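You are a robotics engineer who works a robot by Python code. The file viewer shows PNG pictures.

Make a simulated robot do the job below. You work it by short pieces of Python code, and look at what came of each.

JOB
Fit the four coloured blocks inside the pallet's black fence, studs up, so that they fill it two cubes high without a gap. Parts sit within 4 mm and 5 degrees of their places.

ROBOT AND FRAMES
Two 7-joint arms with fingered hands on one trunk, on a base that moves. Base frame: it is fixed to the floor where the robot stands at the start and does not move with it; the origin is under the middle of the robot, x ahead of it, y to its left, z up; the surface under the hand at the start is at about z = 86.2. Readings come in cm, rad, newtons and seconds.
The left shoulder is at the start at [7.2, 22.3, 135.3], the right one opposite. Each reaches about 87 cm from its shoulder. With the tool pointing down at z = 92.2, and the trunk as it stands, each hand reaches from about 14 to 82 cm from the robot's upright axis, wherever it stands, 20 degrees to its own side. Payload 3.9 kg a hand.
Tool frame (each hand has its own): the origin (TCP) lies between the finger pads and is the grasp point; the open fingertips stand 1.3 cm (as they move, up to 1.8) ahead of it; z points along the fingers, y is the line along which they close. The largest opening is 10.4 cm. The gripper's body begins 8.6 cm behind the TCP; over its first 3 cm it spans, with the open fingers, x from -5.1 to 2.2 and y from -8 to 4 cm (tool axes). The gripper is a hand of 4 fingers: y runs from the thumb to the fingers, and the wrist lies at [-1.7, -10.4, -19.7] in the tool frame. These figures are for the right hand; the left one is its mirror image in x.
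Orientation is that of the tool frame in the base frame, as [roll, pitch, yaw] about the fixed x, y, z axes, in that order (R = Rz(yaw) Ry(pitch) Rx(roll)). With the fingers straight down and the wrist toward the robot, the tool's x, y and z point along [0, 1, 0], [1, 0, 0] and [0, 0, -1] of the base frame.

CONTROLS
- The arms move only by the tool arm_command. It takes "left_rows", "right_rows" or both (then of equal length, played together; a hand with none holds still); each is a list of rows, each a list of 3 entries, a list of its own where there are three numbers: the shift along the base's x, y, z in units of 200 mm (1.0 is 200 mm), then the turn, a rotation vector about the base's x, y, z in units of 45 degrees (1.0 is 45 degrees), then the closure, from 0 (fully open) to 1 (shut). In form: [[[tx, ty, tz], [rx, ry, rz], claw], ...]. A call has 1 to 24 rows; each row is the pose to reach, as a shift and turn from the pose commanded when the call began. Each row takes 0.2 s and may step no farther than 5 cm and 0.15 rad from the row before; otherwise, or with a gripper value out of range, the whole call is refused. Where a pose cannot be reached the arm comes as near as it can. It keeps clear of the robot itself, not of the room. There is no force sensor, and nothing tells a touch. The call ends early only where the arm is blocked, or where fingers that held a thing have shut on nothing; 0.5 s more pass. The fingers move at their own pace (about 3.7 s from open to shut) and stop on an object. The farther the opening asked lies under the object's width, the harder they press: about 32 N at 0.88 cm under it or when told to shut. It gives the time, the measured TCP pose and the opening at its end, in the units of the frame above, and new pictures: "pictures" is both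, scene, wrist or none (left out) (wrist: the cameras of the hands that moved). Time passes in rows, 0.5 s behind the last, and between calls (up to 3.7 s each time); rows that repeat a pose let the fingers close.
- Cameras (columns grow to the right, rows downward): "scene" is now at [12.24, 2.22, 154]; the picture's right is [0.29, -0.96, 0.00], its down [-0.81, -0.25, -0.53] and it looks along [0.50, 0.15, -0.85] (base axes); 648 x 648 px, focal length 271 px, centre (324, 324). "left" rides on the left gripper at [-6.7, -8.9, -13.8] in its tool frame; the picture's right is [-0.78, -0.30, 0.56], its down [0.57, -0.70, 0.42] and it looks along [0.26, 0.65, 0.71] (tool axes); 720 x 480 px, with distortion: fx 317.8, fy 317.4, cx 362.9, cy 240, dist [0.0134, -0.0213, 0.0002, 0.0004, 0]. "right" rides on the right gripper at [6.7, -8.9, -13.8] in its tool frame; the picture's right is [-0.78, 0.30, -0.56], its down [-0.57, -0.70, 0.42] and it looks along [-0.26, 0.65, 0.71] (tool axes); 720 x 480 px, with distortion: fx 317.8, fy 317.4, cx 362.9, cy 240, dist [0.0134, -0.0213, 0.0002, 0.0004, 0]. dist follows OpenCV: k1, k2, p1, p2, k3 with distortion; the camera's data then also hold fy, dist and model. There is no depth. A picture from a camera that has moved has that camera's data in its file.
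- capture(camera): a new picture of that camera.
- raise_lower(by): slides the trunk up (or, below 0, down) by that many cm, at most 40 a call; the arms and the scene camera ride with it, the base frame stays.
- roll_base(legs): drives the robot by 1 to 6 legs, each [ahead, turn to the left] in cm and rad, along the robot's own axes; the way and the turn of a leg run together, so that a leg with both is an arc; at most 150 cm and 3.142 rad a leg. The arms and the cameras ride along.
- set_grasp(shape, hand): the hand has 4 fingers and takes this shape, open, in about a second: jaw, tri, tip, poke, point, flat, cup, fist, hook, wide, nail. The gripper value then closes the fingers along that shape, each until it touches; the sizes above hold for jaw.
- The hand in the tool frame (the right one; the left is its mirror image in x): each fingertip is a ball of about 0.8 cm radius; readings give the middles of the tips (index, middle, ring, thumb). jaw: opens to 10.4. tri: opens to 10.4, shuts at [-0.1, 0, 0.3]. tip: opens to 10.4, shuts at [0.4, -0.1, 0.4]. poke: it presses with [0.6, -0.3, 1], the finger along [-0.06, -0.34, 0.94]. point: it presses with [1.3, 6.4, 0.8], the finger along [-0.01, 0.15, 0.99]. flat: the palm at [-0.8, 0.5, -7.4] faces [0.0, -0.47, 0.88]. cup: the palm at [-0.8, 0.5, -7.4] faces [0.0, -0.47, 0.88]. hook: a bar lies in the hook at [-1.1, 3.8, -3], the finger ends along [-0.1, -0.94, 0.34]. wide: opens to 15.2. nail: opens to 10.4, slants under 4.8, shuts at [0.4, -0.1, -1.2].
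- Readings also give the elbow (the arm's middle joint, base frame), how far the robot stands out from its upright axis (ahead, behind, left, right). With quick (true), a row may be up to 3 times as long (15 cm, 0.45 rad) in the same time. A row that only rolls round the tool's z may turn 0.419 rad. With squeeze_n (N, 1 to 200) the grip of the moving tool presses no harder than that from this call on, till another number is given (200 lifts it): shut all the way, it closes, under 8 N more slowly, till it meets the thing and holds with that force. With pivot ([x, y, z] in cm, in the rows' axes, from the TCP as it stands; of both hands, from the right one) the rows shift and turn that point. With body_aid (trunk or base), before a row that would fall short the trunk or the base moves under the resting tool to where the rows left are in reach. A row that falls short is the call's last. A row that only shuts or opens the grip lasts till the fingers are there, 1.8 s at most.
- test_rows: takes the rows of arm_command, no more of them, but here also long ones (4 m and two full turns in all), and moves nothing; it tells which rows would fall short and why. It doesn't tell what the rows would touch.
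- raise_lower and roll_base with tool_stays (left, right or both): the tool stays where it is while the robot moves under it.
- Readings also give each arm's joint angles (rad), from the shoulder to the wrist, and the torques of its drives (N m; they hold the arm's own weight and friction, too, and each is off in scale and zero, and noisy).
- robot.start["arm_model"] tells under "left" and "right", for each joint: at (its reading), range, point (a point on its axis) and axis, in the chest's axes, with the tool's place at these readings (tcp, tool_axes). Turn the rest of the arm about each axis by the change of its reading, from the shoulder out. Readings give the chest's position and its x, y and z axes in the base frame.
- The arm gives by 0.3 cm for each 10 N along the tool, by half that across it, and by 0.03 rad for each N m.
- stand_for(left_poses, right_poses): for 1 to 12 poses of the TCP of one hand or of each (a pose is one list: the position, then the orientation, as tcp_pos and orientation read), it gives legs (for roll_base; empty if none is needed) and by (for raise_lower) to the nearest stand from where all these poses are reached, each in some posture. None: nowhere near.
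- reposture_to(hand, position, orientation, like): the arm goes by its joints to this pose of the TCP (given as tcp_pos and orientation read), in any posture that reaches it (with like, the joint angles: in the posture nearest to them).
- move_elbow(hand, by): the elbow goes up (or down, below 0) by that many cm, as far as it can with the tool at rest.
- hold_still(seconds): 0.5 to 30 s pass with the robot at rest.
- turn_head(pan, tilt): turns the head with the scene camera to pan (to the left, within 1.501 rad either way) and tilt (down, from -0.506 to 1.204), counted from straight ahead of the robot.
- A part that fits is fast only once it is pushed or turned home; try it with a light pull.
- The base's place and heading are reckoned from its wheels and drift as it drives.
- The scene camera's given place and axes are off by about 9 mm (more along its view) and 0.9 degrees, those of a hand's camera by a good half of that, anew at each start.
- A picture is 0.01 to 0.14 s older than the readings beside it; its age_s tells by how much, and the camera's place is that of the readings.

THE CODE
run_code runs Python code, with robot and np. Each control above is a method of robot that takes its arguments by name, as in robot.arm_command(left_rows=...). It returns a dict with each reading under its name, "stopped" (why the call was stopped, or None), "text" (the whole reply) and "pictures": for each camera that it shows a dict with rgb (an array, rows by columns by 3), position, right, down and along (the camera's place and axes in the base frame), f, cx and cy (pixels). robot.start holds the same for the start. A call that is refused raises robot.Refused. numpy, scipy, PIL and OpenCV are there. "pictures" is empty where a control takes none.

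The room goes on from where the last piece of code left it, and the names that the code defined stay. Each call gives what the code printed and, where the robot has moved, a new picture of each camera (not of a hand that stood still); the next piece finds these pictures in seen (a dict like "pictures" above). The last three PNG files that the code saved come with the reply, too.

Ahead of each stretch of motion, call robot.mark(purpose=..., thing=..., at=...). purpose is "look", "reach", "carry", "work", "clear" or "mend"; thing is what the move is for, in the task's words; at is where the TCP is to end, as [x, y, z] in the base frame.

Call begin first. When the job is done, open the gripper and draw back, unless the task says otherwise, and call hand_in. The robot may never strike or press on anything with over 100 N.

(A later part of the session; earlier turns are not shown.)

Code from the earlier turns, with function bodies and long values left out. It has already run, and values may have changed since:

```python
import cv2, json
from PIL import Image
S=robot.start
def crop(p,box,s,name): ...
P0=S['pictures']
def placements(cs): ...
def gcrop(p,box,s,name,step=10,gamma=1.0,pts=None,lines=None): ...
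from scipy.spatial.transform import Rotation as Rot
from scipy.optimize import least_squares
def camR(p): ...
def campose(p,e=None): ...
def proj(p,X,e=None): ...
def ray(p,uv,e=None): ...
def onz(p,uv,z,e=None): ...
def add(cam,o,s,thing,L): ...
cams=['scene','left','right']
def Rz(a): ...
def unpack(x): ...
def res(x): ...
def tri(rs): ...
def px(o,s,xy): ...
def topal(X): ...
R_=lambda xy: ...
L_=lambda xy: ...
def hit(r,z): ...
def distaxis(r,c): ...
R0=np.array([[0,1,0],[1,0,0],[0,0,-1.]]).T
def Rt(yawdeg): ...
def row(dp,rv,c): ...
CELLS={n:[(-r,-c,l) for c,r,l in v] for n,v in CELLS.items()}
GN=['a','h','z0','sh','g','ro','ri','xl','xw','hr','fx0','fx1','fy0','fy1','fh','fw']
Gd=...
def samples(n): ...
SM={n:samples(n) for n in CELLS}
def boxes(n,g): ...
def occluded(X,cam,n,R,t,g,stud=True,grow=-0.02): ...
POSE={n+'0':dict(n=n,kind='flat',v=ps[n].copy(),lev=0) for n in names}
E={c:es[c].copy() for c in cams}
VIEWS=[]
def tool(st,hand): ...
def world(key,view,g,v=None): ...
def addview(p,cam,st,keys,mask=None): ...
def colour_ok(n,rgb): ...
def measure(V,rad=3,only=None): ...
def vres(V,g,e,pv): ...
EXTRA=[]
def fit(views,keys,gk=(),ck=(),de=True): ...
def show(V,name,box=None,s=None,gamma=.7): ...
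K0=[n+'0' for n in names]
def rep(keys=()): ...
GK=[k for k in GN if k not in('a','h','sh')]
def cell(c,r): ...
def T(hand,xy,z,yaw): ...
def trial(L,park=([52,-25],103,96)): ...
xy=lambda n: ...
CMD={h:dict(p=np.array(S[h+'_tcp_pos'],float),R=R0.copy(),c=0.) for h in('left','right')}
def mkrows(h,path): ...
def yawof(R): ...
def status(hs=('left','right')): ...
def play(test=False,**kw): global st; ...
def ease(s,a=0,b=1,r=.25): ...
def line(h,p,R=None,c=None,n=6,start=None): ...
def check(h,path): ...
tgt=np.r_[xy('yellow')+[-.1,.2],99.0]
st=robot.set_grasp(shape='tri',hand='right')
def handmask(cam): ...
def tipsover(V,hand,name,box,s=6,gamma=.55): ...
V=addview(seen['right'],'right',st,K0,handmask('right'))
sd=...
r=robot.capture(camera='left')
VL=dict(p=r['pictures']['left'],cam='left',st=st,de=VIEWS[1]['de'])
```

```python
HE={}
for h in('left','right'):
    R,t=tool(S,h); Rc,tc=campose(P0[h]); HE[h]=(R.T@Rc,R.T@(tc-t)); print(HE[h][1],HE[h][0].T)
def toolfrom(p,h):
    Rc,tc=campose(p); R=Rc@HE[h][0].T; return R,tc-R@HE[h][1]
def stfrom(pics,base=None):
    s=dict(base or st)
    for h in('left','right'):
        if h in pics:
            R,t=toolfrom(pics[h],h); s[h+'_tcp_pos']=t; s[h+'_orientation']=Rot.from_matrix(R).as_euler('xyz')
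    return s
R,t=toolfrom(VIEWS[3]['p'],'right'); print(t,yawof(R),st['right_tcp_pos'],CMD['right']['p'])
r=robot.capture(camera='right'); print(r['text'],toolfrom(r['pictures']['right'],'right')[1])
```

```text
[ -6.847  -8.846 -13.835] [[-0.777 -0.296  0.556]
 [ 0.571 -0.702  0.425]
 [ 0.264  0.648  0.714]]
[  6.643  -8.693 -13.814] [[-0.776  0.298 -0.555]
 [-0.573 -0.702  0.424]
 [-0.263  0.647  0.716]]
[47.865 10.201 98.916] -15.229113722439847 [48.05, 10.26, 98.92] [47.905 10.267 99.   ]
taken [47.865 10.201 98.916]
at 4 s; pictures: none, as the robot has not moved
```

```python
Mx=np.diag([-1.,1,1])
Rr=Rot.from_matrix([HE['right'][0],Mx@HE['left'][0]@Mx]).mean().as_matrix()
HE={'right':(Rr,np.array([6.7,-8.87,-13.82])),'left':(Mx@Rr@Mx,np.array([-6.7,-8.87,-13.82]))}
def vtool(V,h,de=None):
    if V['cam']==h:
        Rc,tc=campose(V['p'],V['de'] if de is None else de); R=Rc@HE[h][0].T; return R,tc-R@HE[h][1]
    if V.get('pair') is not None and V['pair']['cam']==h: return vtool(V['pair'],h)
    return tool(V['st'],h)
def world(key,view,g,v=None,de=None):
    P=POSE[key]; v=P['v'] if v is None else v
    if P['kind']=='flat': return Rz(v[2]),np.array([v[0],v[1],g['z0']+P['lev']*g['h']])
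    if P['kind']=='free': return Rot.from_rotvec([v[3],v[4],0]).as_matrix()@Rz(v[5]),np.array([v[0],v[1],g['z0']+v[2]])
    Rh,th=vtool(view,P['hand'],de)
    return Rh@R0.T@Rot.from_rotvec([v[3],v[4],0]).as_matrix()@Rz(v[5]), th+Rh@R0.T@v[:3]
def vres(V,g,e,pv,de=None):
    gv=np.array([g[k] for k in GN]); r=[]
    for key,M in V['M'].items():
        if not len(M) or key not in V['keys']: continue
        R,t=world(key,V,g,pv.get(key),de); X=(SM[POSE[key]['n']]['A'][M[:,0].astype(int)]@gv)@R.T+t
        r.append(((proj(V['p'],X,e)-M[:,1:3])*M[:,3:5]).sum(1)*M[:,5])
    return np.concatenate(r) if r else np.zeros(0)
Gd['tr']=0.8; Gd['td']=0.0
def tipres(V,g,e,d):
    R,t=vtool(V,V['cam'],d); r=[]
    for i,uvs in V.get('tips',{}).items():
        c=t+R@(np.array(V['st'][V['cam']+'_fingertips'][i])+[0,0,g['td']])
        for uv in uvs:
            o,dd=ray(V['p'],uv,e); r.append((np.linalg.norm(np.cross(c-o,dd))-g['tr'])/0.1)
    return np.array(r)
def fit(views,keys,gk=(),ck=(),de=True):
    x0=np.concatenate([[Gd[k] for k in gk]]+[POSE[k]['v'] for k in keys]+[E[c] for c in ck]+([V['de'] for V in views] if de else []))
    def un(x):
        g=dict(Gd); i=0
        for k in gk: g[k]=x[i]; i+=1
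        pv={}
        for k in keys: m=len(POSE[k]['v']); pv[k]=x[i:i+m]; i+=m
        e=dict(E)
        for c in ck: e[c]=x[i:i+6]; i+=6
        return g,pv,e,([x[i+6*j:i+6*j+6] for j in range(len(views))] if de else [V['de'] for V in views])
    def f(x):
        g,pv,e,des=un(x); r=[]
        for V,d in zip(views,des):
            q=vres(V,g,e[V['cam']]+d,pv,d)/0.5
            r+=[0.6*np.sign(q)*np.sqrt(np.log1p(q*q)), d/np.r_[[.07]*3,[.0012]*3]]
            if V['cam']!='scene':
                R,t=vtool(V,V['cam'],d); R2,t2=tool(V['st'],V['cam'])
                r+=[(t-t2)/.08,Rot.from_matrix(R@R2.T).as_rotvec()/.0015]
                if 'tips' in V: r.append(tipres(V,g,e[V['cam']]+d,d))
        for c in ck:
            s=1 if c=='scene' else .55
            r.append(e[c]/np.r_[[.6*s]*3,[.01*s]*3])
        r.append([(g['z0']-86.6)/1,(g['tr']-.8)/.04,g['td']/.12])
        for k in keys: r.append((pv[k]-POSE[k]['v'])*0.3)
        for fn in EXTRA: r.append(fn(g,pv,e))
        return np.concatenate(r)
    s=least_squares(f,x0,x_scale='jac',max_nfev=20)
    g,pv,e,des=un(s.x); Gd.update(g); E.update(e)
    for k in keys: POSE[k]['v']=pv[k]
    for V,d in zip(views,des): V['de']=d
    return un(np.sqrt(np.diag(np.linalg.pinv(s.jac.T@s.jac))))
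PX=lambda o,s,L:[px(o,s,q) for q in L]
VIEWS[3]['tips']={0:PX((300,220),6,[(324,262),(335,298),(365,324),(402,332),(440,322),(468,295)]),1:PX((300,220),6,[(476,372),(488,408),(515,432),(552,440),(590,430),(618,403)])}
VIEWS[2]['tips']={0:PX((350,190),10,[(178,300),(163,360),(180,420),(225,460),(280,472)]),1:PX((350,190),10,[(425,520),(420,565),(440,620),(485,655),(535,662),(590,645)])}
VIEWS[1]['tips']={0:PX((290,190),10,[(745,330),(750,380),(735,430),(700,465),(645,480)]),1:PX((290,190),10,[(487,535),(492,580),(475,635),(435,670),(385,682),(335,670)])}
for it in range(2):
    for V in VIEWS: measure(V,2)
    sd=fit(VIEWS,K0,GK+['tr','td'],cams)
rep(K0); print(sd[0]['z0'],sd[1]); print([v['de'] for v in VIEWS])
print(vtool(VIEWS[3],'right')[1],CMD['right']['p'])
```

```text
{'a': 3.4, 'h': 3.4, 'z0': 86.935, 'sh': 2.5, 'g': 0.08, 'ro': 1.303, 'ri': 0.932, 'xl': 1.497, 'xw': 0.244, 'hr': 0.898, 'fx0': -8.479, 'fx1': 1.786, 'fy0': -12.009, 'fy1': 1.767, 'fh': 1.963, 'fw': 0.73, 'tr': 0.786, 'td': 0.028}
{'scene': array([ 0.614, -0.043, -0.551,  0.004,  0.016, -0.012]), 'left': array([ 0.004, -0.364,  0.191, -0.006, -0.007,  0.005]), 'right': array([-0.167, -0.233, -0.005,  0.001,  0.002,  0.002])}
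dark0 [52.605 14.722  0.279] 15.98
yellow0 [48.234 10.101  0.17 ] 9.76
green0 [57.247 -2.961  0.244] 13.96
red0 [39.727 25.151  0.29 ] 16.63
white0 [47.601 27.93   0.279] 15.97
0.13144201090809907 {'dark0': array([0.083, 0.053, 0.004]), 'yellow0': array([0.079, 0.055, 0.003]), 'green0': array([0.091, 0.065, 0.004]), 'red0': array([0.09 , 0.067, 0.008]), 'white0': array([0.093, 0.056, 0.003])}
[array([ 0.008, -0.001, -0.008,  0.   ,  0.   , -0.   ]), array([-0.044,  0.049,  0.021, -0.001,  0.   ,  0.   ]), array([-0.034,  0.041, -0.064, -0.   ,  0.   ,  0.   ]), array([-0.036, -0.043, -0.017,  0.   , -0.002,  0.001])]
[48.031 10.191 98.891] [47.905 10.267 99.   ]
at 4 s; pictures: none, as the robot has not moved
```

```python
play(right=line('right',[48.05,10.27,95.5],c=0.68,n=5))
```

```text
t 4.8 stopped None chest [0.02, 0.07, 135.36] [0.16, -0.19, 0.004]
right [47.99 10.08 95.56] yaw -15.11 err [-0.06 -0.19  0.06] [ 0.064  0.018 -0.114] w 3.25 
  tips [[0.87, 2.53, 0.38], [-1.05, 2.36, 0.4], [-2.98, -0.68, -5.48], [-0.06, -2.55, 0.33]] 
  q [0.546, 0.072, -1.168, 1.559, -0.127, -1.658, 1.538] tau [10.2, -5.0, 3.37, 7.45, -1.35, 0.35, 0.21]
at 5 s; pictures: scene, right
```

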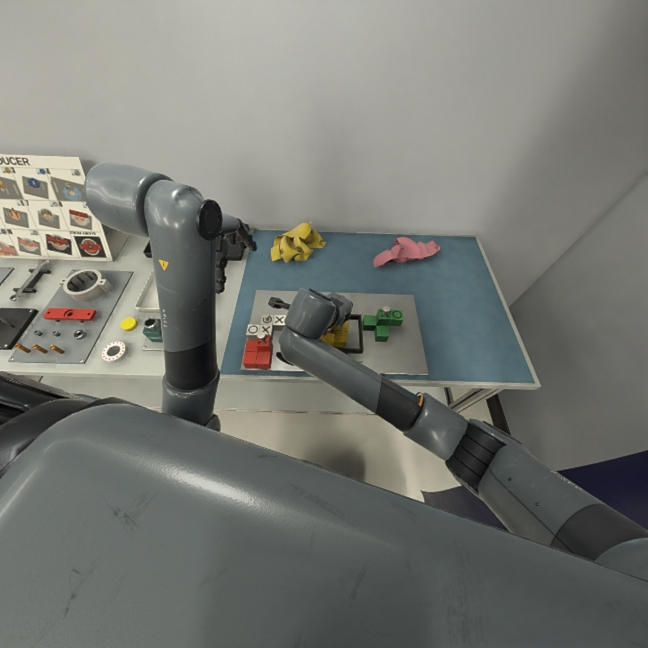

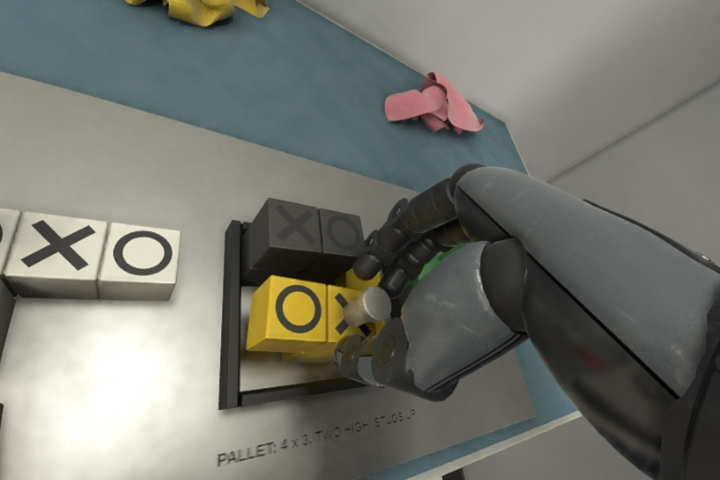

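```python
def inhand(key,V,h):
    R,t=world(key,V,Gd); n=POSE[key]['n']; top=(max(c[2] for c in CELLS[n])+1)*3.4
    Rh,th=vtool(V,h); return Rh.T@(t+R@[0,0,top]-th)
V=addview(seen['right'],'right',st,K0,handmask('right'))
for rad in (4,2):
    measure(V,rad); sd=fit(VIEWS,K0,['z0','tr','td'],cams)
rep(K0); print(vtool(V,'right')[1],V['de'],inhand('yellow0',V,'right'))
tipsover(V,'right','b.png',(300,220,460,400))
```

```text
{'a': 3.4, 'h': 3.4, 'z0': 86.971, 'sh': 2.5, 'g': 0.08, 'ro': 1.303, 'ri': 0.932, 'xl': 1.497, 'xw': 0.244, 'hr': 0.898, 'fx0': -8.479, 'fx1': 1.786, 'fy0': -12.009, 'fy1': 1.767, 'fh': 1.963, 'fw': 0.73, 'tr': 0.79, 'td': 0.041}
{'scene': array([ 0.627, -0.02 , -0.613,  0.004,  0.016, -0.013]), 'left': array([ 0.02 , -0.371,  0.112, -0.007, -0.007,  0.004]), 'right': array([-0.184, -0.218, -0.067,  0.002,  0.002,  0.001])}
dark0 [52.528 14.704  0.279] 16.01
yellow0 [48.162 10.078  0.171] 9.79
green0 [57.184 -2.973  0.245] 14.02
red0 [39.643 25.122  0.291] 16.69
white0 [47.512 27.907  0.28 ] 16.03
[48.076 10.084 95.461] [-0.058 -0.121 -0.087  0.    -0.001  0.   ] [0.016 0.082 1.69 ]
at 5 s; pictures: b.png
```

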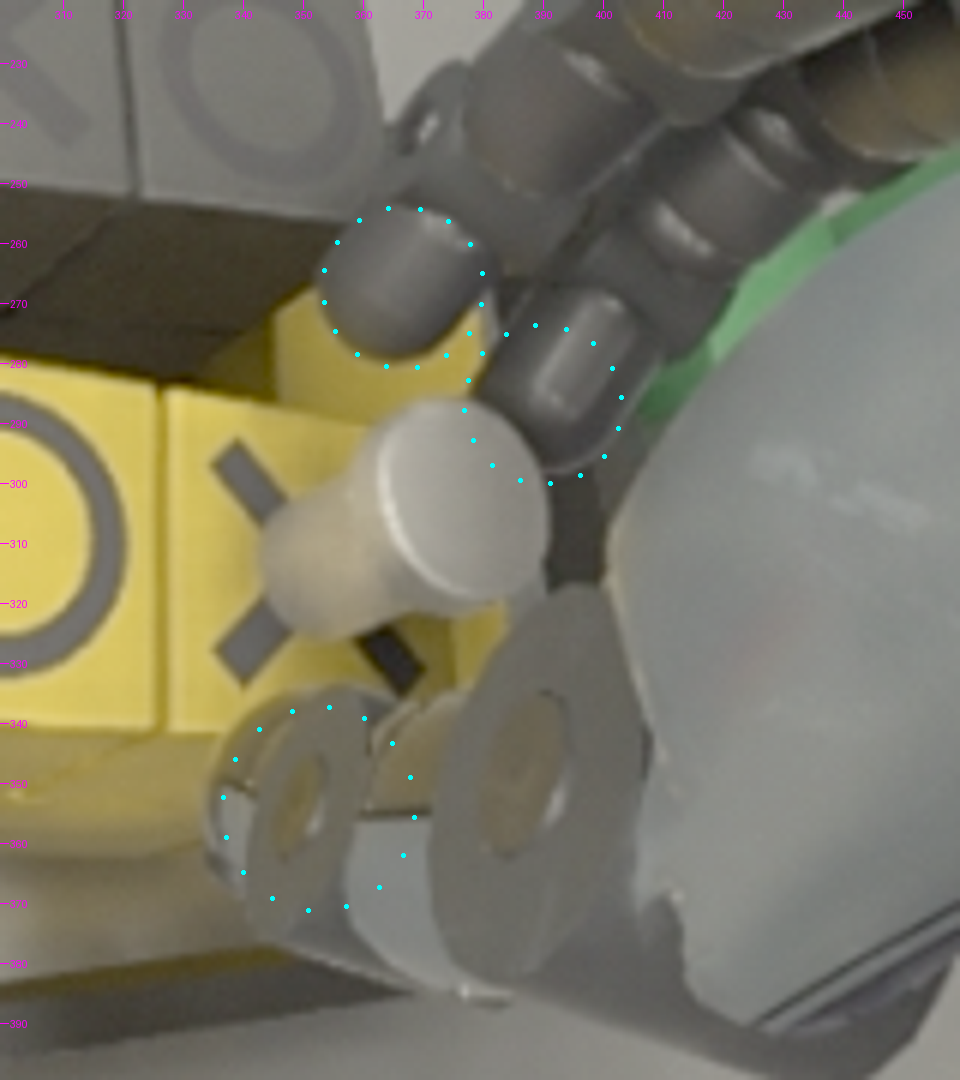

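```python
def grip(h,c,n=1,**kw): play(**{h:[(CMD[h]['p'],CMD[h]['R'],c)]*n},**kw)
grip('right',1.0,2,squeeze_n=20)
print(st['text'])
def tohand(key,new,V,h):
    R,t=world(key,V,Gd); Rh,th=vtool(V,h); M=(Rh@R0.T).T
    Rl=M@R; yaw=np.arctan2(Rl[1,0],Rl[0,0]); rv=Rot.from_matrix(Rl@Rz(-yaw)).as_rotvec()
    POSE[new]=dict(n=POSE[key]['n'],kind='hand',hand=h,v=np.r_[M@(t-th),rv[:2],yaw])
def desc(key,V,h=None):
    R,t=world(key,V,Gd); print(key,'foot',t,'yaw %.2f'%np.degrees(np.arctan2(R[1,0],R[0,0])),'lean(deg)',np.degrees(R[:2,2]),'' if h is None else ('in hand',inhand(key,V,h)))
tohand('yellow0','yellow1',V,'right')
V=addview(seen['right'],'right',st,['dark0','white0','red0','green0','yellow1'],handmask('right'))
for rad in (6,4,2):
    measure(V,rad); sd=fit([V],['yellow1'])
desc('yellow1',V,'right'); print(sd[1]); show(V,'a.png',(200,180,420,420))
```

```text
t 6.9 stopped None chest [0.01, 0.07, 135.36] [0.16, -0.19, 0.004]
right [47.97 10.11 95.54] yaw -15.11 err [-0.08 -0.16  0.04] [ 0.047 -0.048 -0.114] w 0.66 
  tips [[0.76, 1.29, 0.31], [-1.16, 0.89, 0.32], [-3.07, -0.66, -6.07], [-0.04, -0.96, 0.23]] 
  q [0.545, 0.072, -1.169, 1.559, -0.129, -1.658, 1.539] tau [10.33, -4.96, 3.57, 7.88, -1.3, 0.28, 0.27]
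time_s: 6.9
left_tcp_pos: [43.38, 28.91, 115.28]
left_orientation: [3.141, 0.0, 1.57]
left_grip_width: 10.39
left_shape: jaw
left_fingertips: [[-1.21, 5.91, 0.33], [1.17, 5.92, 0.41], [3.54, 5.99, 0.06], [0.04, -5.99, 0.09]]
left_joint angles: [0.105, 0.075, 0.105, 2.508, 0.108, -1.967, 0.017]
left_joint torques: [5.63, 3.41, 1.55, 4.52, -0.25, 0.53, 0.09]
left_elbow: [13.03, 24.65, 107.09]
right_tcp_pos: [47.97, 10.11, 95.54]
right_orientation: [3.141, -0.001, 1.307]
right_grip_width: 0.66
right_shape: tri
right_fingertips: [[0.76, 1.29, 0.31], [-1.16, 0.89, 0.32], [-3.07, -0.66, -6.07], [-0.04, -0.96, 0.23]]
right_joint angles: [0.545, 0.072, -1.169, 1.559, -0.129, -1.658, 1.539]
right_joint torques: [10.33, -4.96, 3.57, 7.88, -1.3, 0.28, 0.27]
right_elbow: [23.35, -20.5, 111.21]
right joints allow a turn about the tool's z of: [0.349, -3.491]
trunk travel left (down, up): [-80.6, 13.4]
robot x, y, heading: [0.16, -0.19, 0.004]
stands out: [52.9, 23.5, 34.0, 28.8]
chest position: [0.01, 0.07, 135.36]
chest axes: [[1.0, 0.0, -0.0001], [0.0, 1.0, -0.0001], [0.0001, 0.0001, 1.0]]
head pan, tilt: [0.298, 1.016]
yellow1 foot [48.105 10.12  87.015] yaw 9.82 lean(deg) [ 0.318 -0.301] ('in hand', array([0.023, 0.067, 1.661]))
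{'yellow1': array([0.043, 0.044, 0.052, 0.006, 0.006, 0.006])}
at 7 s; pictures: scene, right, a.png
```

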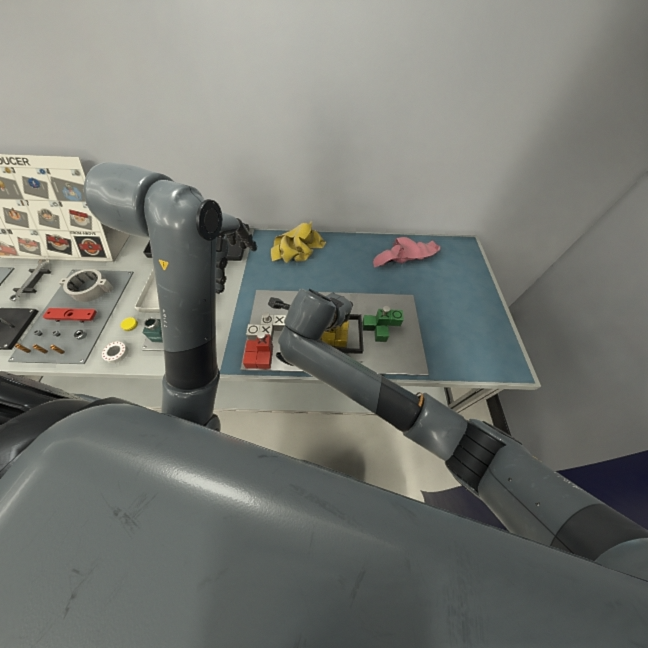

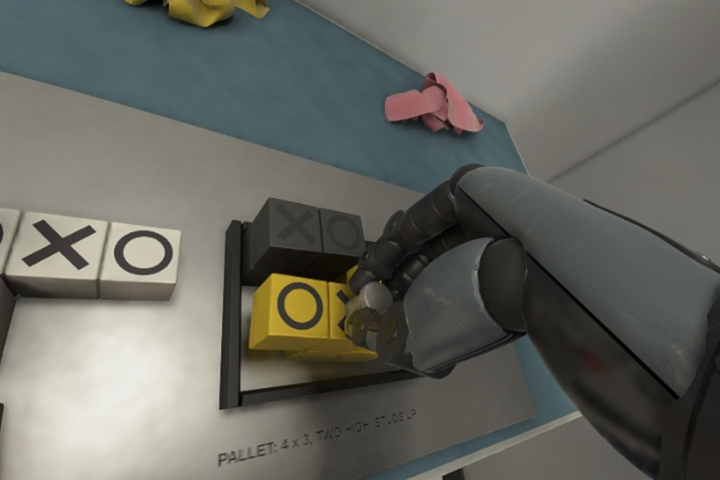

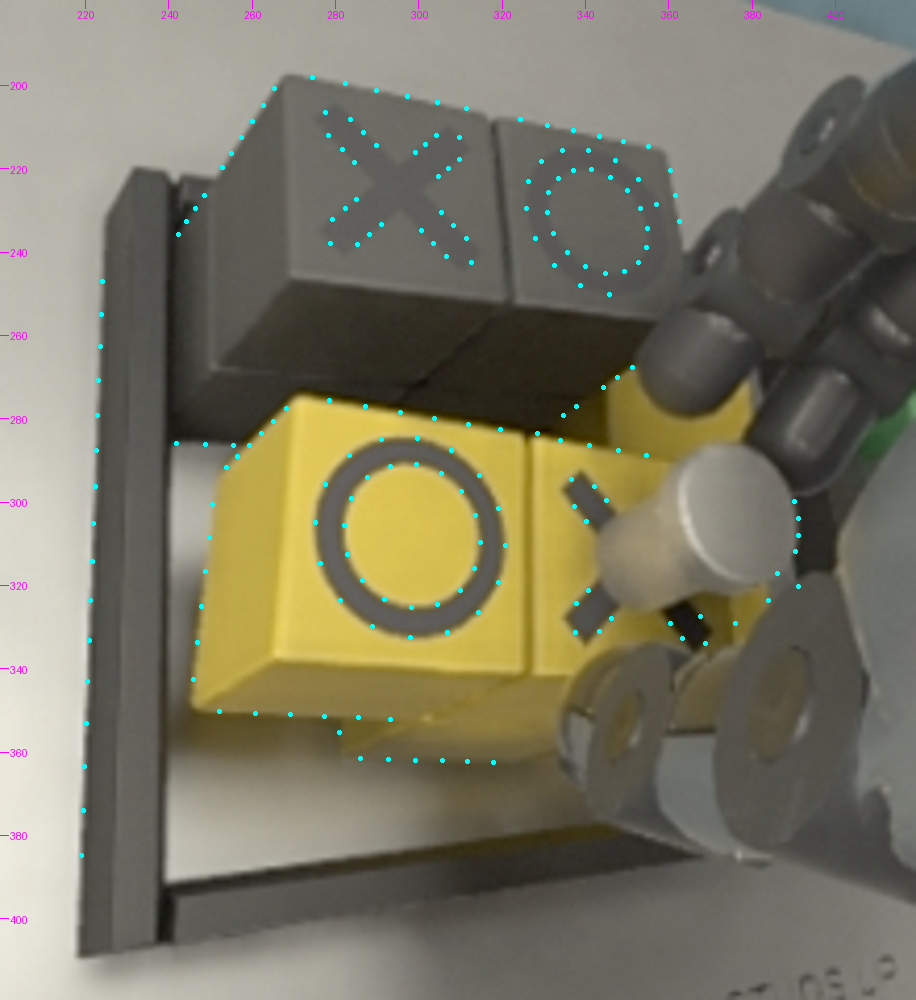

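```python
VIEWS.pop()
def handmask(cam,shut=False):
    m=np.zeros((480,720),np.uint8)
    P=np.array([[350,262],[365,225],[400,190],[475,158],[720,250],[720,480],[635,480],[525,350],[455,412],[385,400],[335,390],[328,345],[350,330],[375,330],[385,312],[400,312],[400,298],[380,296]])
    if shut: P=np.array([[346,280],[362,245],[395,198],[475,158],[720,250],[720,480],[635,480],[525,345],[450,383],[410,376],[378,360],[350,342],[342,318],[352,305]])
    if cam=='left': P[:,0]=726-P[:,0]; P[P[:,0]<10,0]=0
    cv2.fillPoly(m,[P],1); return m>0
V=addview(seen['right'],'right',st,['dark0','white0','red0','green0','yellow1'],handmask('right',True))
for rad in (6,4,2):
    measure(V,rad); sd=fit([V],['yellow1'])
desc('yellow1',V,'right'); print(sd[1]); show(V,'a.png',(200,180,420,420))
```

```text
yellow1 foot [48.182 10.011 87.128] yaw 10.51 lean(deg) [1.076 0.673] ('in hand', array([0.055, 0.254, 1.524]))
{'yellow1': array([0.036, 0.039, 0.065, 0.006, 0.007, 0.005])}
at 7 s; pictures: a.png
```

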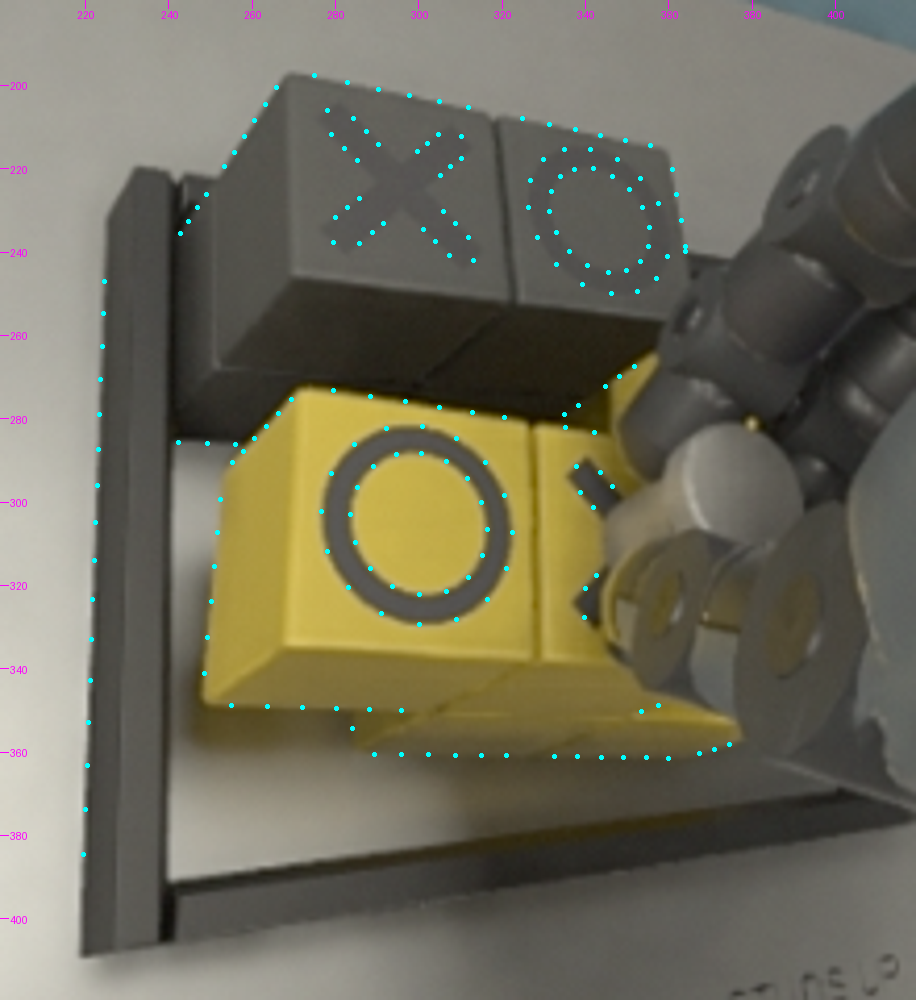

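```python
def carry(h,p1,yaw1,n,zmid=None,up=.3,down=.8,go=(.25,1),turn=(.25,1),c=None,bulge=(0,0),yaw0=None,R1=None):
    C=CMD[h]; y0=yawof(C['R']) if yaw0 is None else yaw0; p0=C['p']; p1=np.array(p1,float); out=[]
    t0=Rot.from_matrix(Rt(y0).T@C['R']).as_rotvec(); t1=np.zeros(3) if R1 is None else Rot.from_matrix(Rt(yaw1).T@R1).as_rotvec()
    for s in np.arange(1,n+1)/n:
        e=ease(s,*go); p=p0+(p1-p0)*e; p[:2]+=np.array(bulge)*4*e*(1-e)
        if zmid is not None: p[2]=p0[2]+(zmid-p0[2])*ease(s,0,up)+(p1[2]-zmid)*ease(s,down,1)
        et=ease(s,*turn,r=.12)
        out.append((p,Rt(y0+(yaw1-y0)*et)@Rot.from_rotvec(t0+(t1-t0)*et).as_matrix(),C['c'] if c is None else c))
    return out
pr=carry('right',[53,-28,104],80,24,zmid=104,up=.36,go=(.28,1),turn=(.33,1),bulge=(-3,0))
pl=carry('left',[39.7,25.2,99.2],-150,24,zmid=115.29,down=.45,go=(.3,1),turn=(0,1),c=.62)
check('right',pr);check('left',pl); play(test=True,left=pl,right=pr)
```

```text
right 24 max step 3.0721521677961108 0.11717426994251885
left 24 max step 1.6770553598151858 0.12395804346550689
every row is in reach
left fingertips at the last pose, as now bent (base frame): [[34.0, 23.2, 98.9], [35.1, 21.2, 98.8], [36.3, 19.1, 99.2], [44.9, 28.1, 99.1]]
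right fingertips at the last pose, as now bent (base frame): [[52.5, -26.6, 103.6], [54.2, -27.5, 103.7], [55.9, -29.3, 110.1], [52.8, -29.1, 103.8]]
at 7 s; pictures: scene
```

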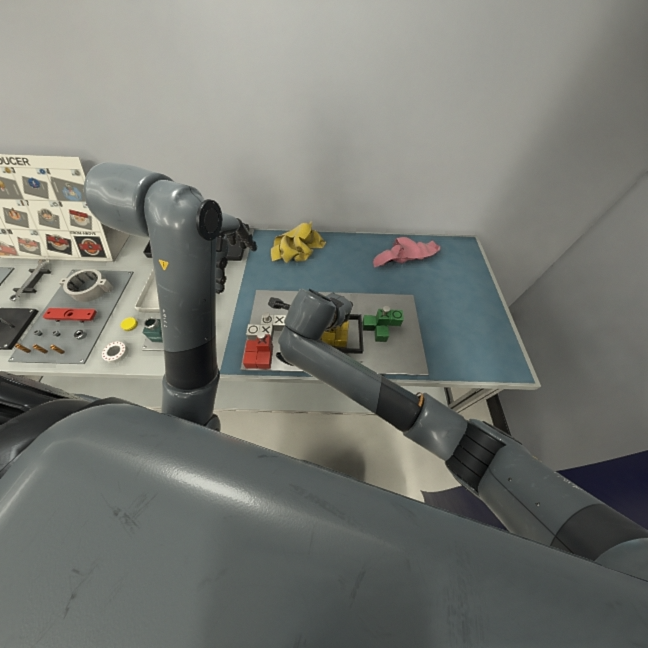

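```python
robot.mark(purpose='carry',thing='yellow block',at=[53,-28,104])
play(right=carry('right',[53,-28,104],80,22,zmid=104,up=.36,go=(.28,1),turn=(.33,1),bulge=(-3,0)))
if not st['stopped'] and st['right_grip_width']>0.3:
    robot.mark(purpose='reach',thing='red block',at=[39.7,25.2,95.5])
    st=robot.set_grasp(shape='tri',hand='left')
    play(left=carry('left',[39.8,25.2,99.0],-150,21,go=(0,1),turn=(0,1),c=.62))
```

```text
time_s: 9.9
left_tcp_pos: [43.41, 29.01, 115.24]
left_orientation: [3.141, 0.002, 1.57]
left_grip_width: 10.39
left_shape: jaw
left_fingertips: [[-1.21, 5.91, 0.33], [1.17, 5.92, 0.41], [3.54, 5.99, 0.06], [0.04, -5.99, 0.09]]
left_joint angles: [0.106, 0.075, 0.101, 2.508, 0.106, -1.969, 0.019]
left_joint torques: [5.41, 3.88, 1.77, 4.59, -0.19, 0.5, 0.06]
left_elbow: [13.24, 24.66, 106.83]
right_tcp_pos: [47.0, 0.96, 103.95]
right_orientation: [-3.14, -0.005, 1.689]
right_grip_width: 0.65
right_shape: tri
right_fingertips: [[0.86, 1.45, 0.48], [-1.16, 0.89, 0.32], [-2.98, -0.36, -6.52], [-0.13, -0.87, 0.27]]
right_joint angles: [0.459, 0.449, -0.995, 2.121, 0.066, -1.613, 1.091]
right_joint torques: [11.08, -0.58, 5.03, 8.35, -1.51, 0.59, 0.21]
right_elbow: [22.02, -31.35, 112.02]
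right joints allow a turn about the tool's z of: [0.698, -4.363]
trunk travel left (down, up): [-80.6, 13.4]
robot x, y, heading: [0.16, -0.19, 0.004]
stands out: [52.3, 23.5, 34.2, 38.1]
chest position: [-0.01, 0.12, 135.21]
chest axes: [[1.0, -0.0001, -0.0003], [0.0001, 1.0, -0.0018], [0.0003, 0.0018, 1.0]]
head pan, tilt: [0.298, 1.016]
stopped in row 13 (right hand): the arm was blocked; the commanded pose is now the measured one
t 9.9 stopped stopped in row 13 (right hand): the arm was blocked; the commanded pose is now the measured one chest [-0.01, 0.12, 135.21] [0.16, -0.19, 0.004]
right [ 47.     0.96 103.95] yaw 6.77 err [-6.   28.96 -0.05] [  0.156   0.282 -73.227] w 0.65 
  tips [[0.86, 1.45, 0.48], [-1.16, 0.89, 0.32], [-2.98, -0.36, -6.52], [-0.13, -0.87, 0.27]] 
  q [0.459, 0.449, -0.995, 2.121, 0.066, -1.613, 1.091] tau [11.08, -0.58, 5.03, 8.35, -1.51, 0.59, 0.21]
at 10 s; pictures: scene, right
```

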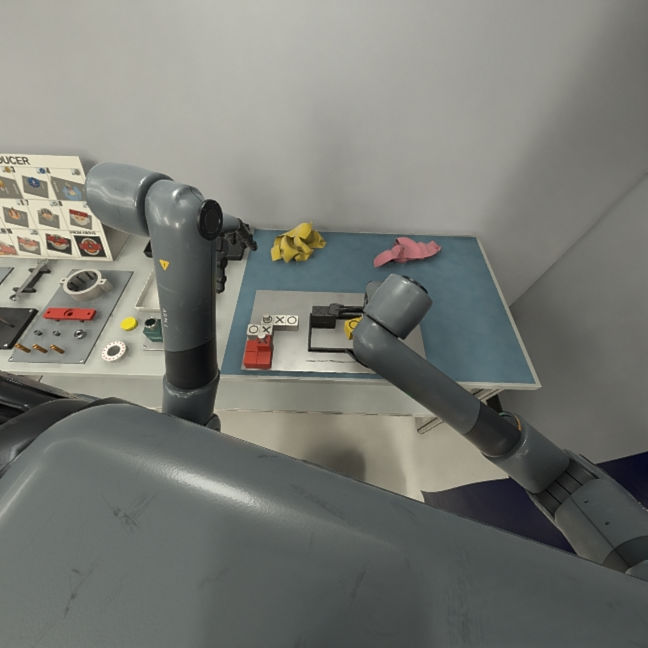

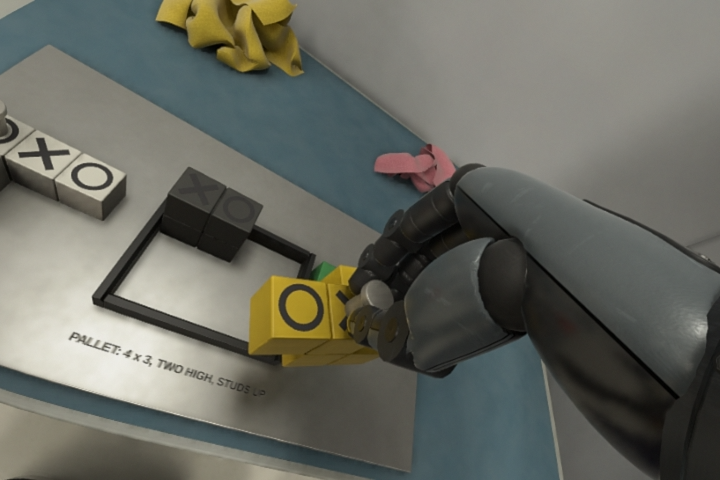

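```python
R,t=tool(st,'right'); CMD['right']=dict(p=t,R=R,c=1.0)
sc=seen['scene']; print(sc['position'],sc['along'],sc['right'])
for uv in [(550,470),(640,450),(425,492)]: print('floor',onz(sc,uv,0,E['scene']))
print('elbow px',proj(sc,st['right_elbow'],E['scene']))
gcrop(sc,(330,250,648,600),3,'a.png',step=50,gamma=.7)
POSE['yellow2']=dict(POSE['yellow1'],v=POSE['yellow1']['v'].copy())
V=addview(seen['right'],'right',st,['dark0','white0','red0','green0','yellow2'],handmask('right',True))
for rad in (6,4,2):
    measure(V,rad); sd=fit([V],['yellow2'])
desc('yellow2',V,'right'); print(POSE['yellow1']['v'],POSE['yellow2']['v'],V['de'],vtool(V,'right')[1]); show(V,'b.png')
pl_=robot.capture(camera='left')['pictures']['left']; print(pl_['position']); Image.fromarray(pl_['rgb']).save('c.png')
```

```text
[ 12.26   2.47 153.97] [ 0.504  0.153 -0.85 ] [ 0.294 -0.956  0.002]
floor [  57.042 -108.814    0.   ]
floor [  81.804 -156.635    0.   ]
floor [ 28.288 -48.384   0.   ]
elbow px [[574.064 496.746]]
yellow2 foot [46.803  1.015 95.664] yaw 35.09 lean(deg) [4.952 0.59 ] ('in hand', array([0.045, 0.299, 1.593]))
[ 0.136 -0.057 -8.322 -0.017  0.017  0.448] [-0.299  0.019 -8.367 -0.004  0.088  0.492] [-0.058 -0.069  0.083 -0.001 -0.001  0.002] [ 47.098   0.998 104.031]
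[ 34.63  22.23 129.07]
at 10 s; pictures: a.png, b.png, c.png
```

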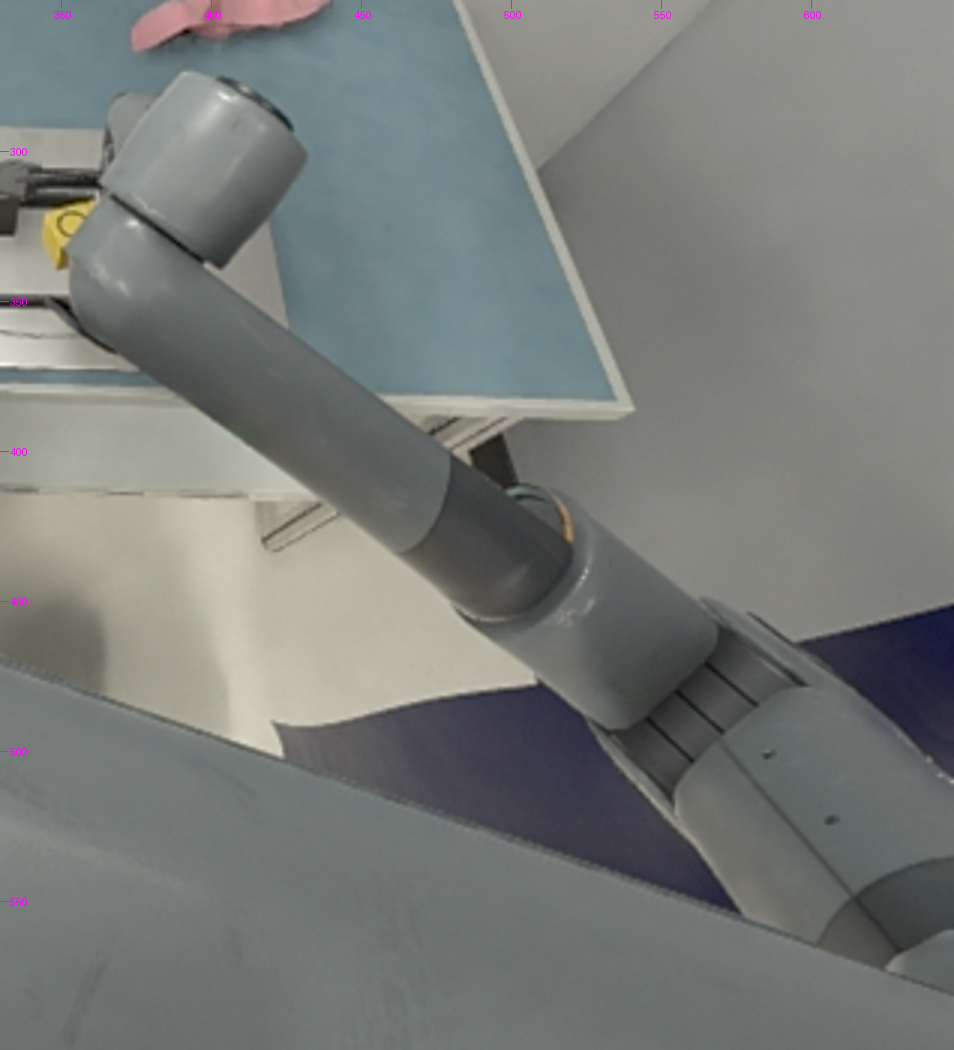

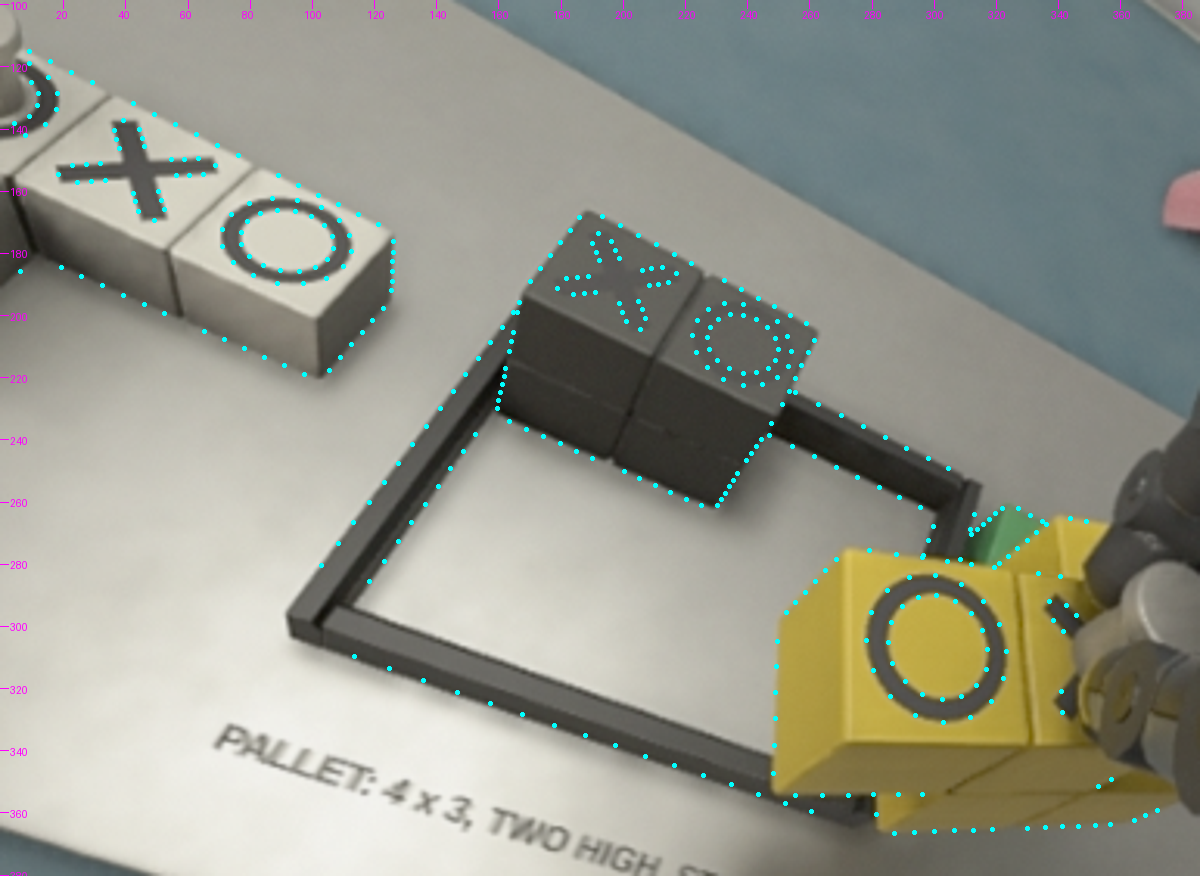

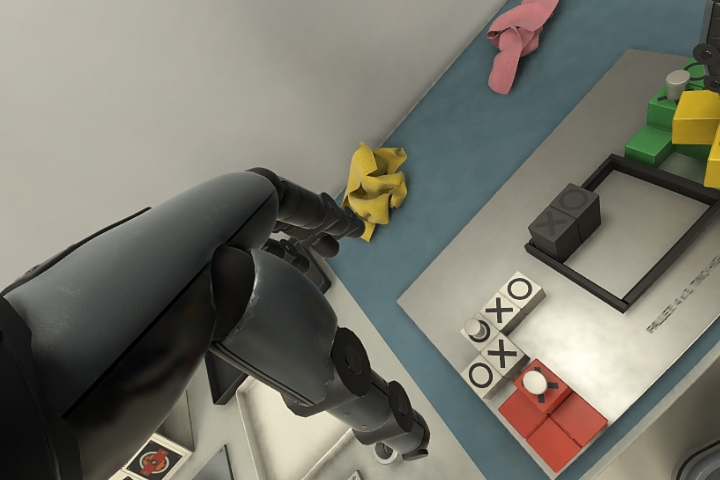

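```python
def shift(a,b,box):
    f=lambda x:cv2.cvtColor(x[box[1]:box[3],box[0]:box[2]],cv2.COLOR_RGB2GRAY).astype(np.float32)
    w=np.eye(2,3,dtype=np.float32); _,w=cv2.findTransformECC(f(a),f(b),w,cv2.MOTION_TRANSLATION); return w[:,2]
print('left white/red',shift(P0['left']['rgb'],pl_['rgb'],(450,290,610,470)),'green',shift(P0['left']['rgb'],pl_['rgb'],(620,70,668,165)))
print('scene',shift(P0['scene']['rgb'],sc['rgb'],(10,260,130,370)),'blue',shift(P0['scene']['rgb'],sc['rgb'],(415,478,455,498)))
VL=addview(pl_,'left',st,['dark0','white0','red0','green0','yellow2']); VL['pair']=V
for rad in (5,3,2):
    measure(VL,rad); measure(V,2); sd=fit([V,VL],['yellow2'])
desc('yellow2',V,'right'); show(VL,'a.png',(600,40,720,220))
play(test=True,right=carry('right',[53,-28,104],80,20,go=(0,1),turn=(0,1)))
```

```text
left white/red [ 0.787 -0.076] green [ 1.205 -0.222]
scene [-0.059 -0.271] blue [-0.042  0.152]
yellow2 foot [46.866  1.002 95.606] yaw 34.77 lean(deg) [4.605 0.565] ('in hand', array([0.027, 0.319, 1.646]))
every row is in reach
right fingertips at the last pose, as now bent (base frame): [[52.5, -26.4, 103.8], [54.2, -27.4, 103.9], [55.9, -28.9, 110.7], [53.0, -28.8, 104.0]]
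at 10 s; pictures: scene, a.png
```

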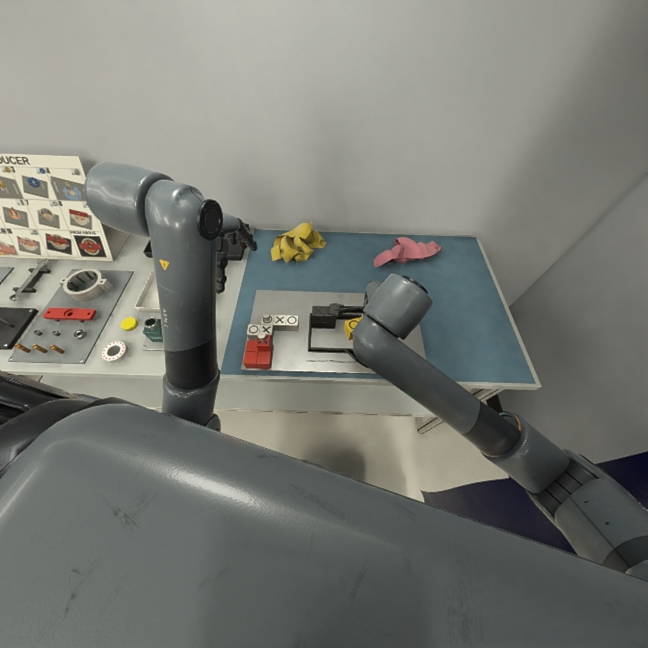

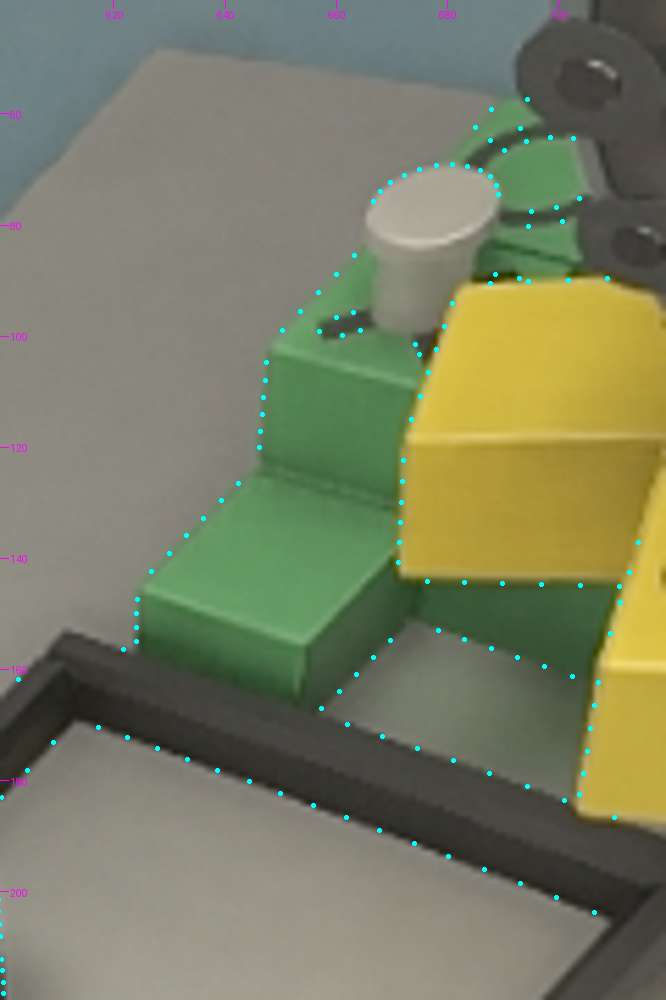

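```python
robot.mark(purpose='look',thing='room beside the right elbow',at=[float(x) for x in CMD['right']['p']])
st=robot.turn_head(pan=-1.1,tilt=1.0); status(); print(st['chest axes'],st['right_elbow'])
ph=st['pictures']['scene']; print(ph['position'])
```

```text
t 11.8 stopped None chest [-0.06, 0.16, 135.39] [0.16, -0.19, 0.004]
left [ 43.32  28.83 115.24] yaw -0.05 err [-0.05 -0.07 -0.05] [-0.115 -0.034 -0.046] w 10.39 
  tips [[-1.21, 5.91, 0.33], [1.17, 5.92, 0.41], [3.54, 5.99, 0.06], [0.04, -5.99, 0.09]] 
  q [0.108, 0.075, 0.105, 2.508, 0.11, -1.97, 0.017] tau [5.8, 3.45, 1.54, 4.37, -0.23, 0.51, 0.12]
right [ 47.04   1.03 104.25] yaw 6.77 err [0.04 0.07 0.3 ] [ 0.122 -0.054 -0.   ] w 0.65 
  tips [[0.86, 1.45, 0.48], [-1.16, 0.89, 0.32], [-2.98, -0.36, -6.52], [-0.13, -0.87, 0.27]] 
  q [0.463, 0.445, -0.995, 2.119, 0.068, -1.616, 1.093] tau [11.92, -0.28, 5.11, 8.18, -1.59, 0.65, 0.25]
[[1.0, 0.0001, 0.0003], [-0.0001, 1.0, -0.0008], [-0.0003, 0.0008, 1.0]] [22.12, -31.5, 111.97]
[  8.44  -6.72 154.11]
at 12 s; pictures: scene
```

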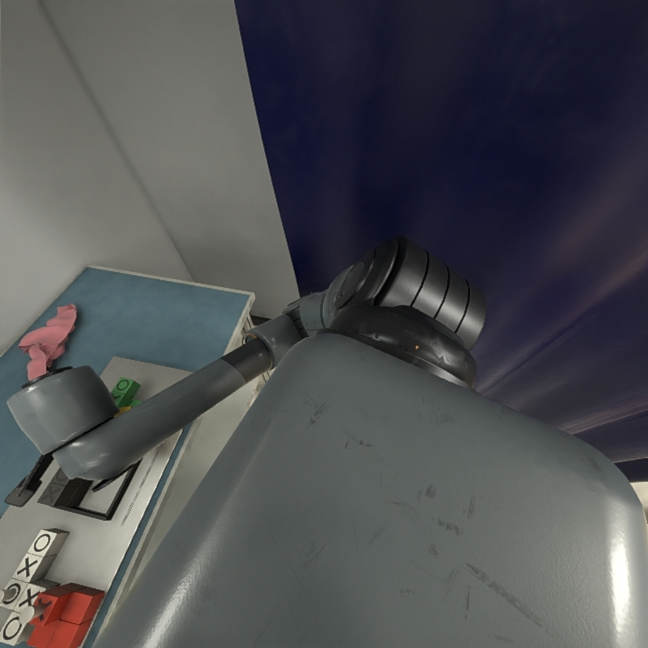

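```python
t1,d1=ray(sc,(597,464),E['scene']); _,d2=ray(sc,(647,452),E['scene']); n1=np.cross(d1,d2); n1/=np.linalg.norm(n1)
for uv in [(235,0),(262,140),(281,220),(298,292)]:
    t,d=ray(ph,uv,E['scene']); s=(t1-t)@n1/(d@n1); print(uv,d,np.degrees(np.arctan2(d[1],d[0])),np.degrees(np.arcsin(d[2])),s,t+s*d)
for d in(d1,d2): print(np.degrees(np.arctan2(d[1],d[0])),np.degrees(np.arcsin(d[2])))
gcrop(ph,(180,200,420,420),4,'a.png',step=50,gamma=.6)
```

```text
(235, 0) [ 0.625 -0.771 -0.122] -50.97873595212615 -7.017840132757993 39.2590240694216 [ 32.271 -36.997 149.84 ]
(262, 140) [ 0.572 -0.724 -0.385] -51.699320535346565 -22.649686531616922 39.3063395397957 [ 30.221 -35.192 139.5  ]
(281, 220) [ 0.485 -0.65  -0.584] -53.28236140412117 -35.765482847093104 44.50679706976539 [ 29.33  -35.673 128.624]
(298, 292) [ 0.361 -0.53  -0.767] -55.74311889671921 -50.10641615948102 55.86119905028572 [ 27.906 -36.336 111.778]
-67.6842858771834 -46.719425132024234
-66.69485949633315 -41.25822563158123
at 12 s; pictures: a.png
```

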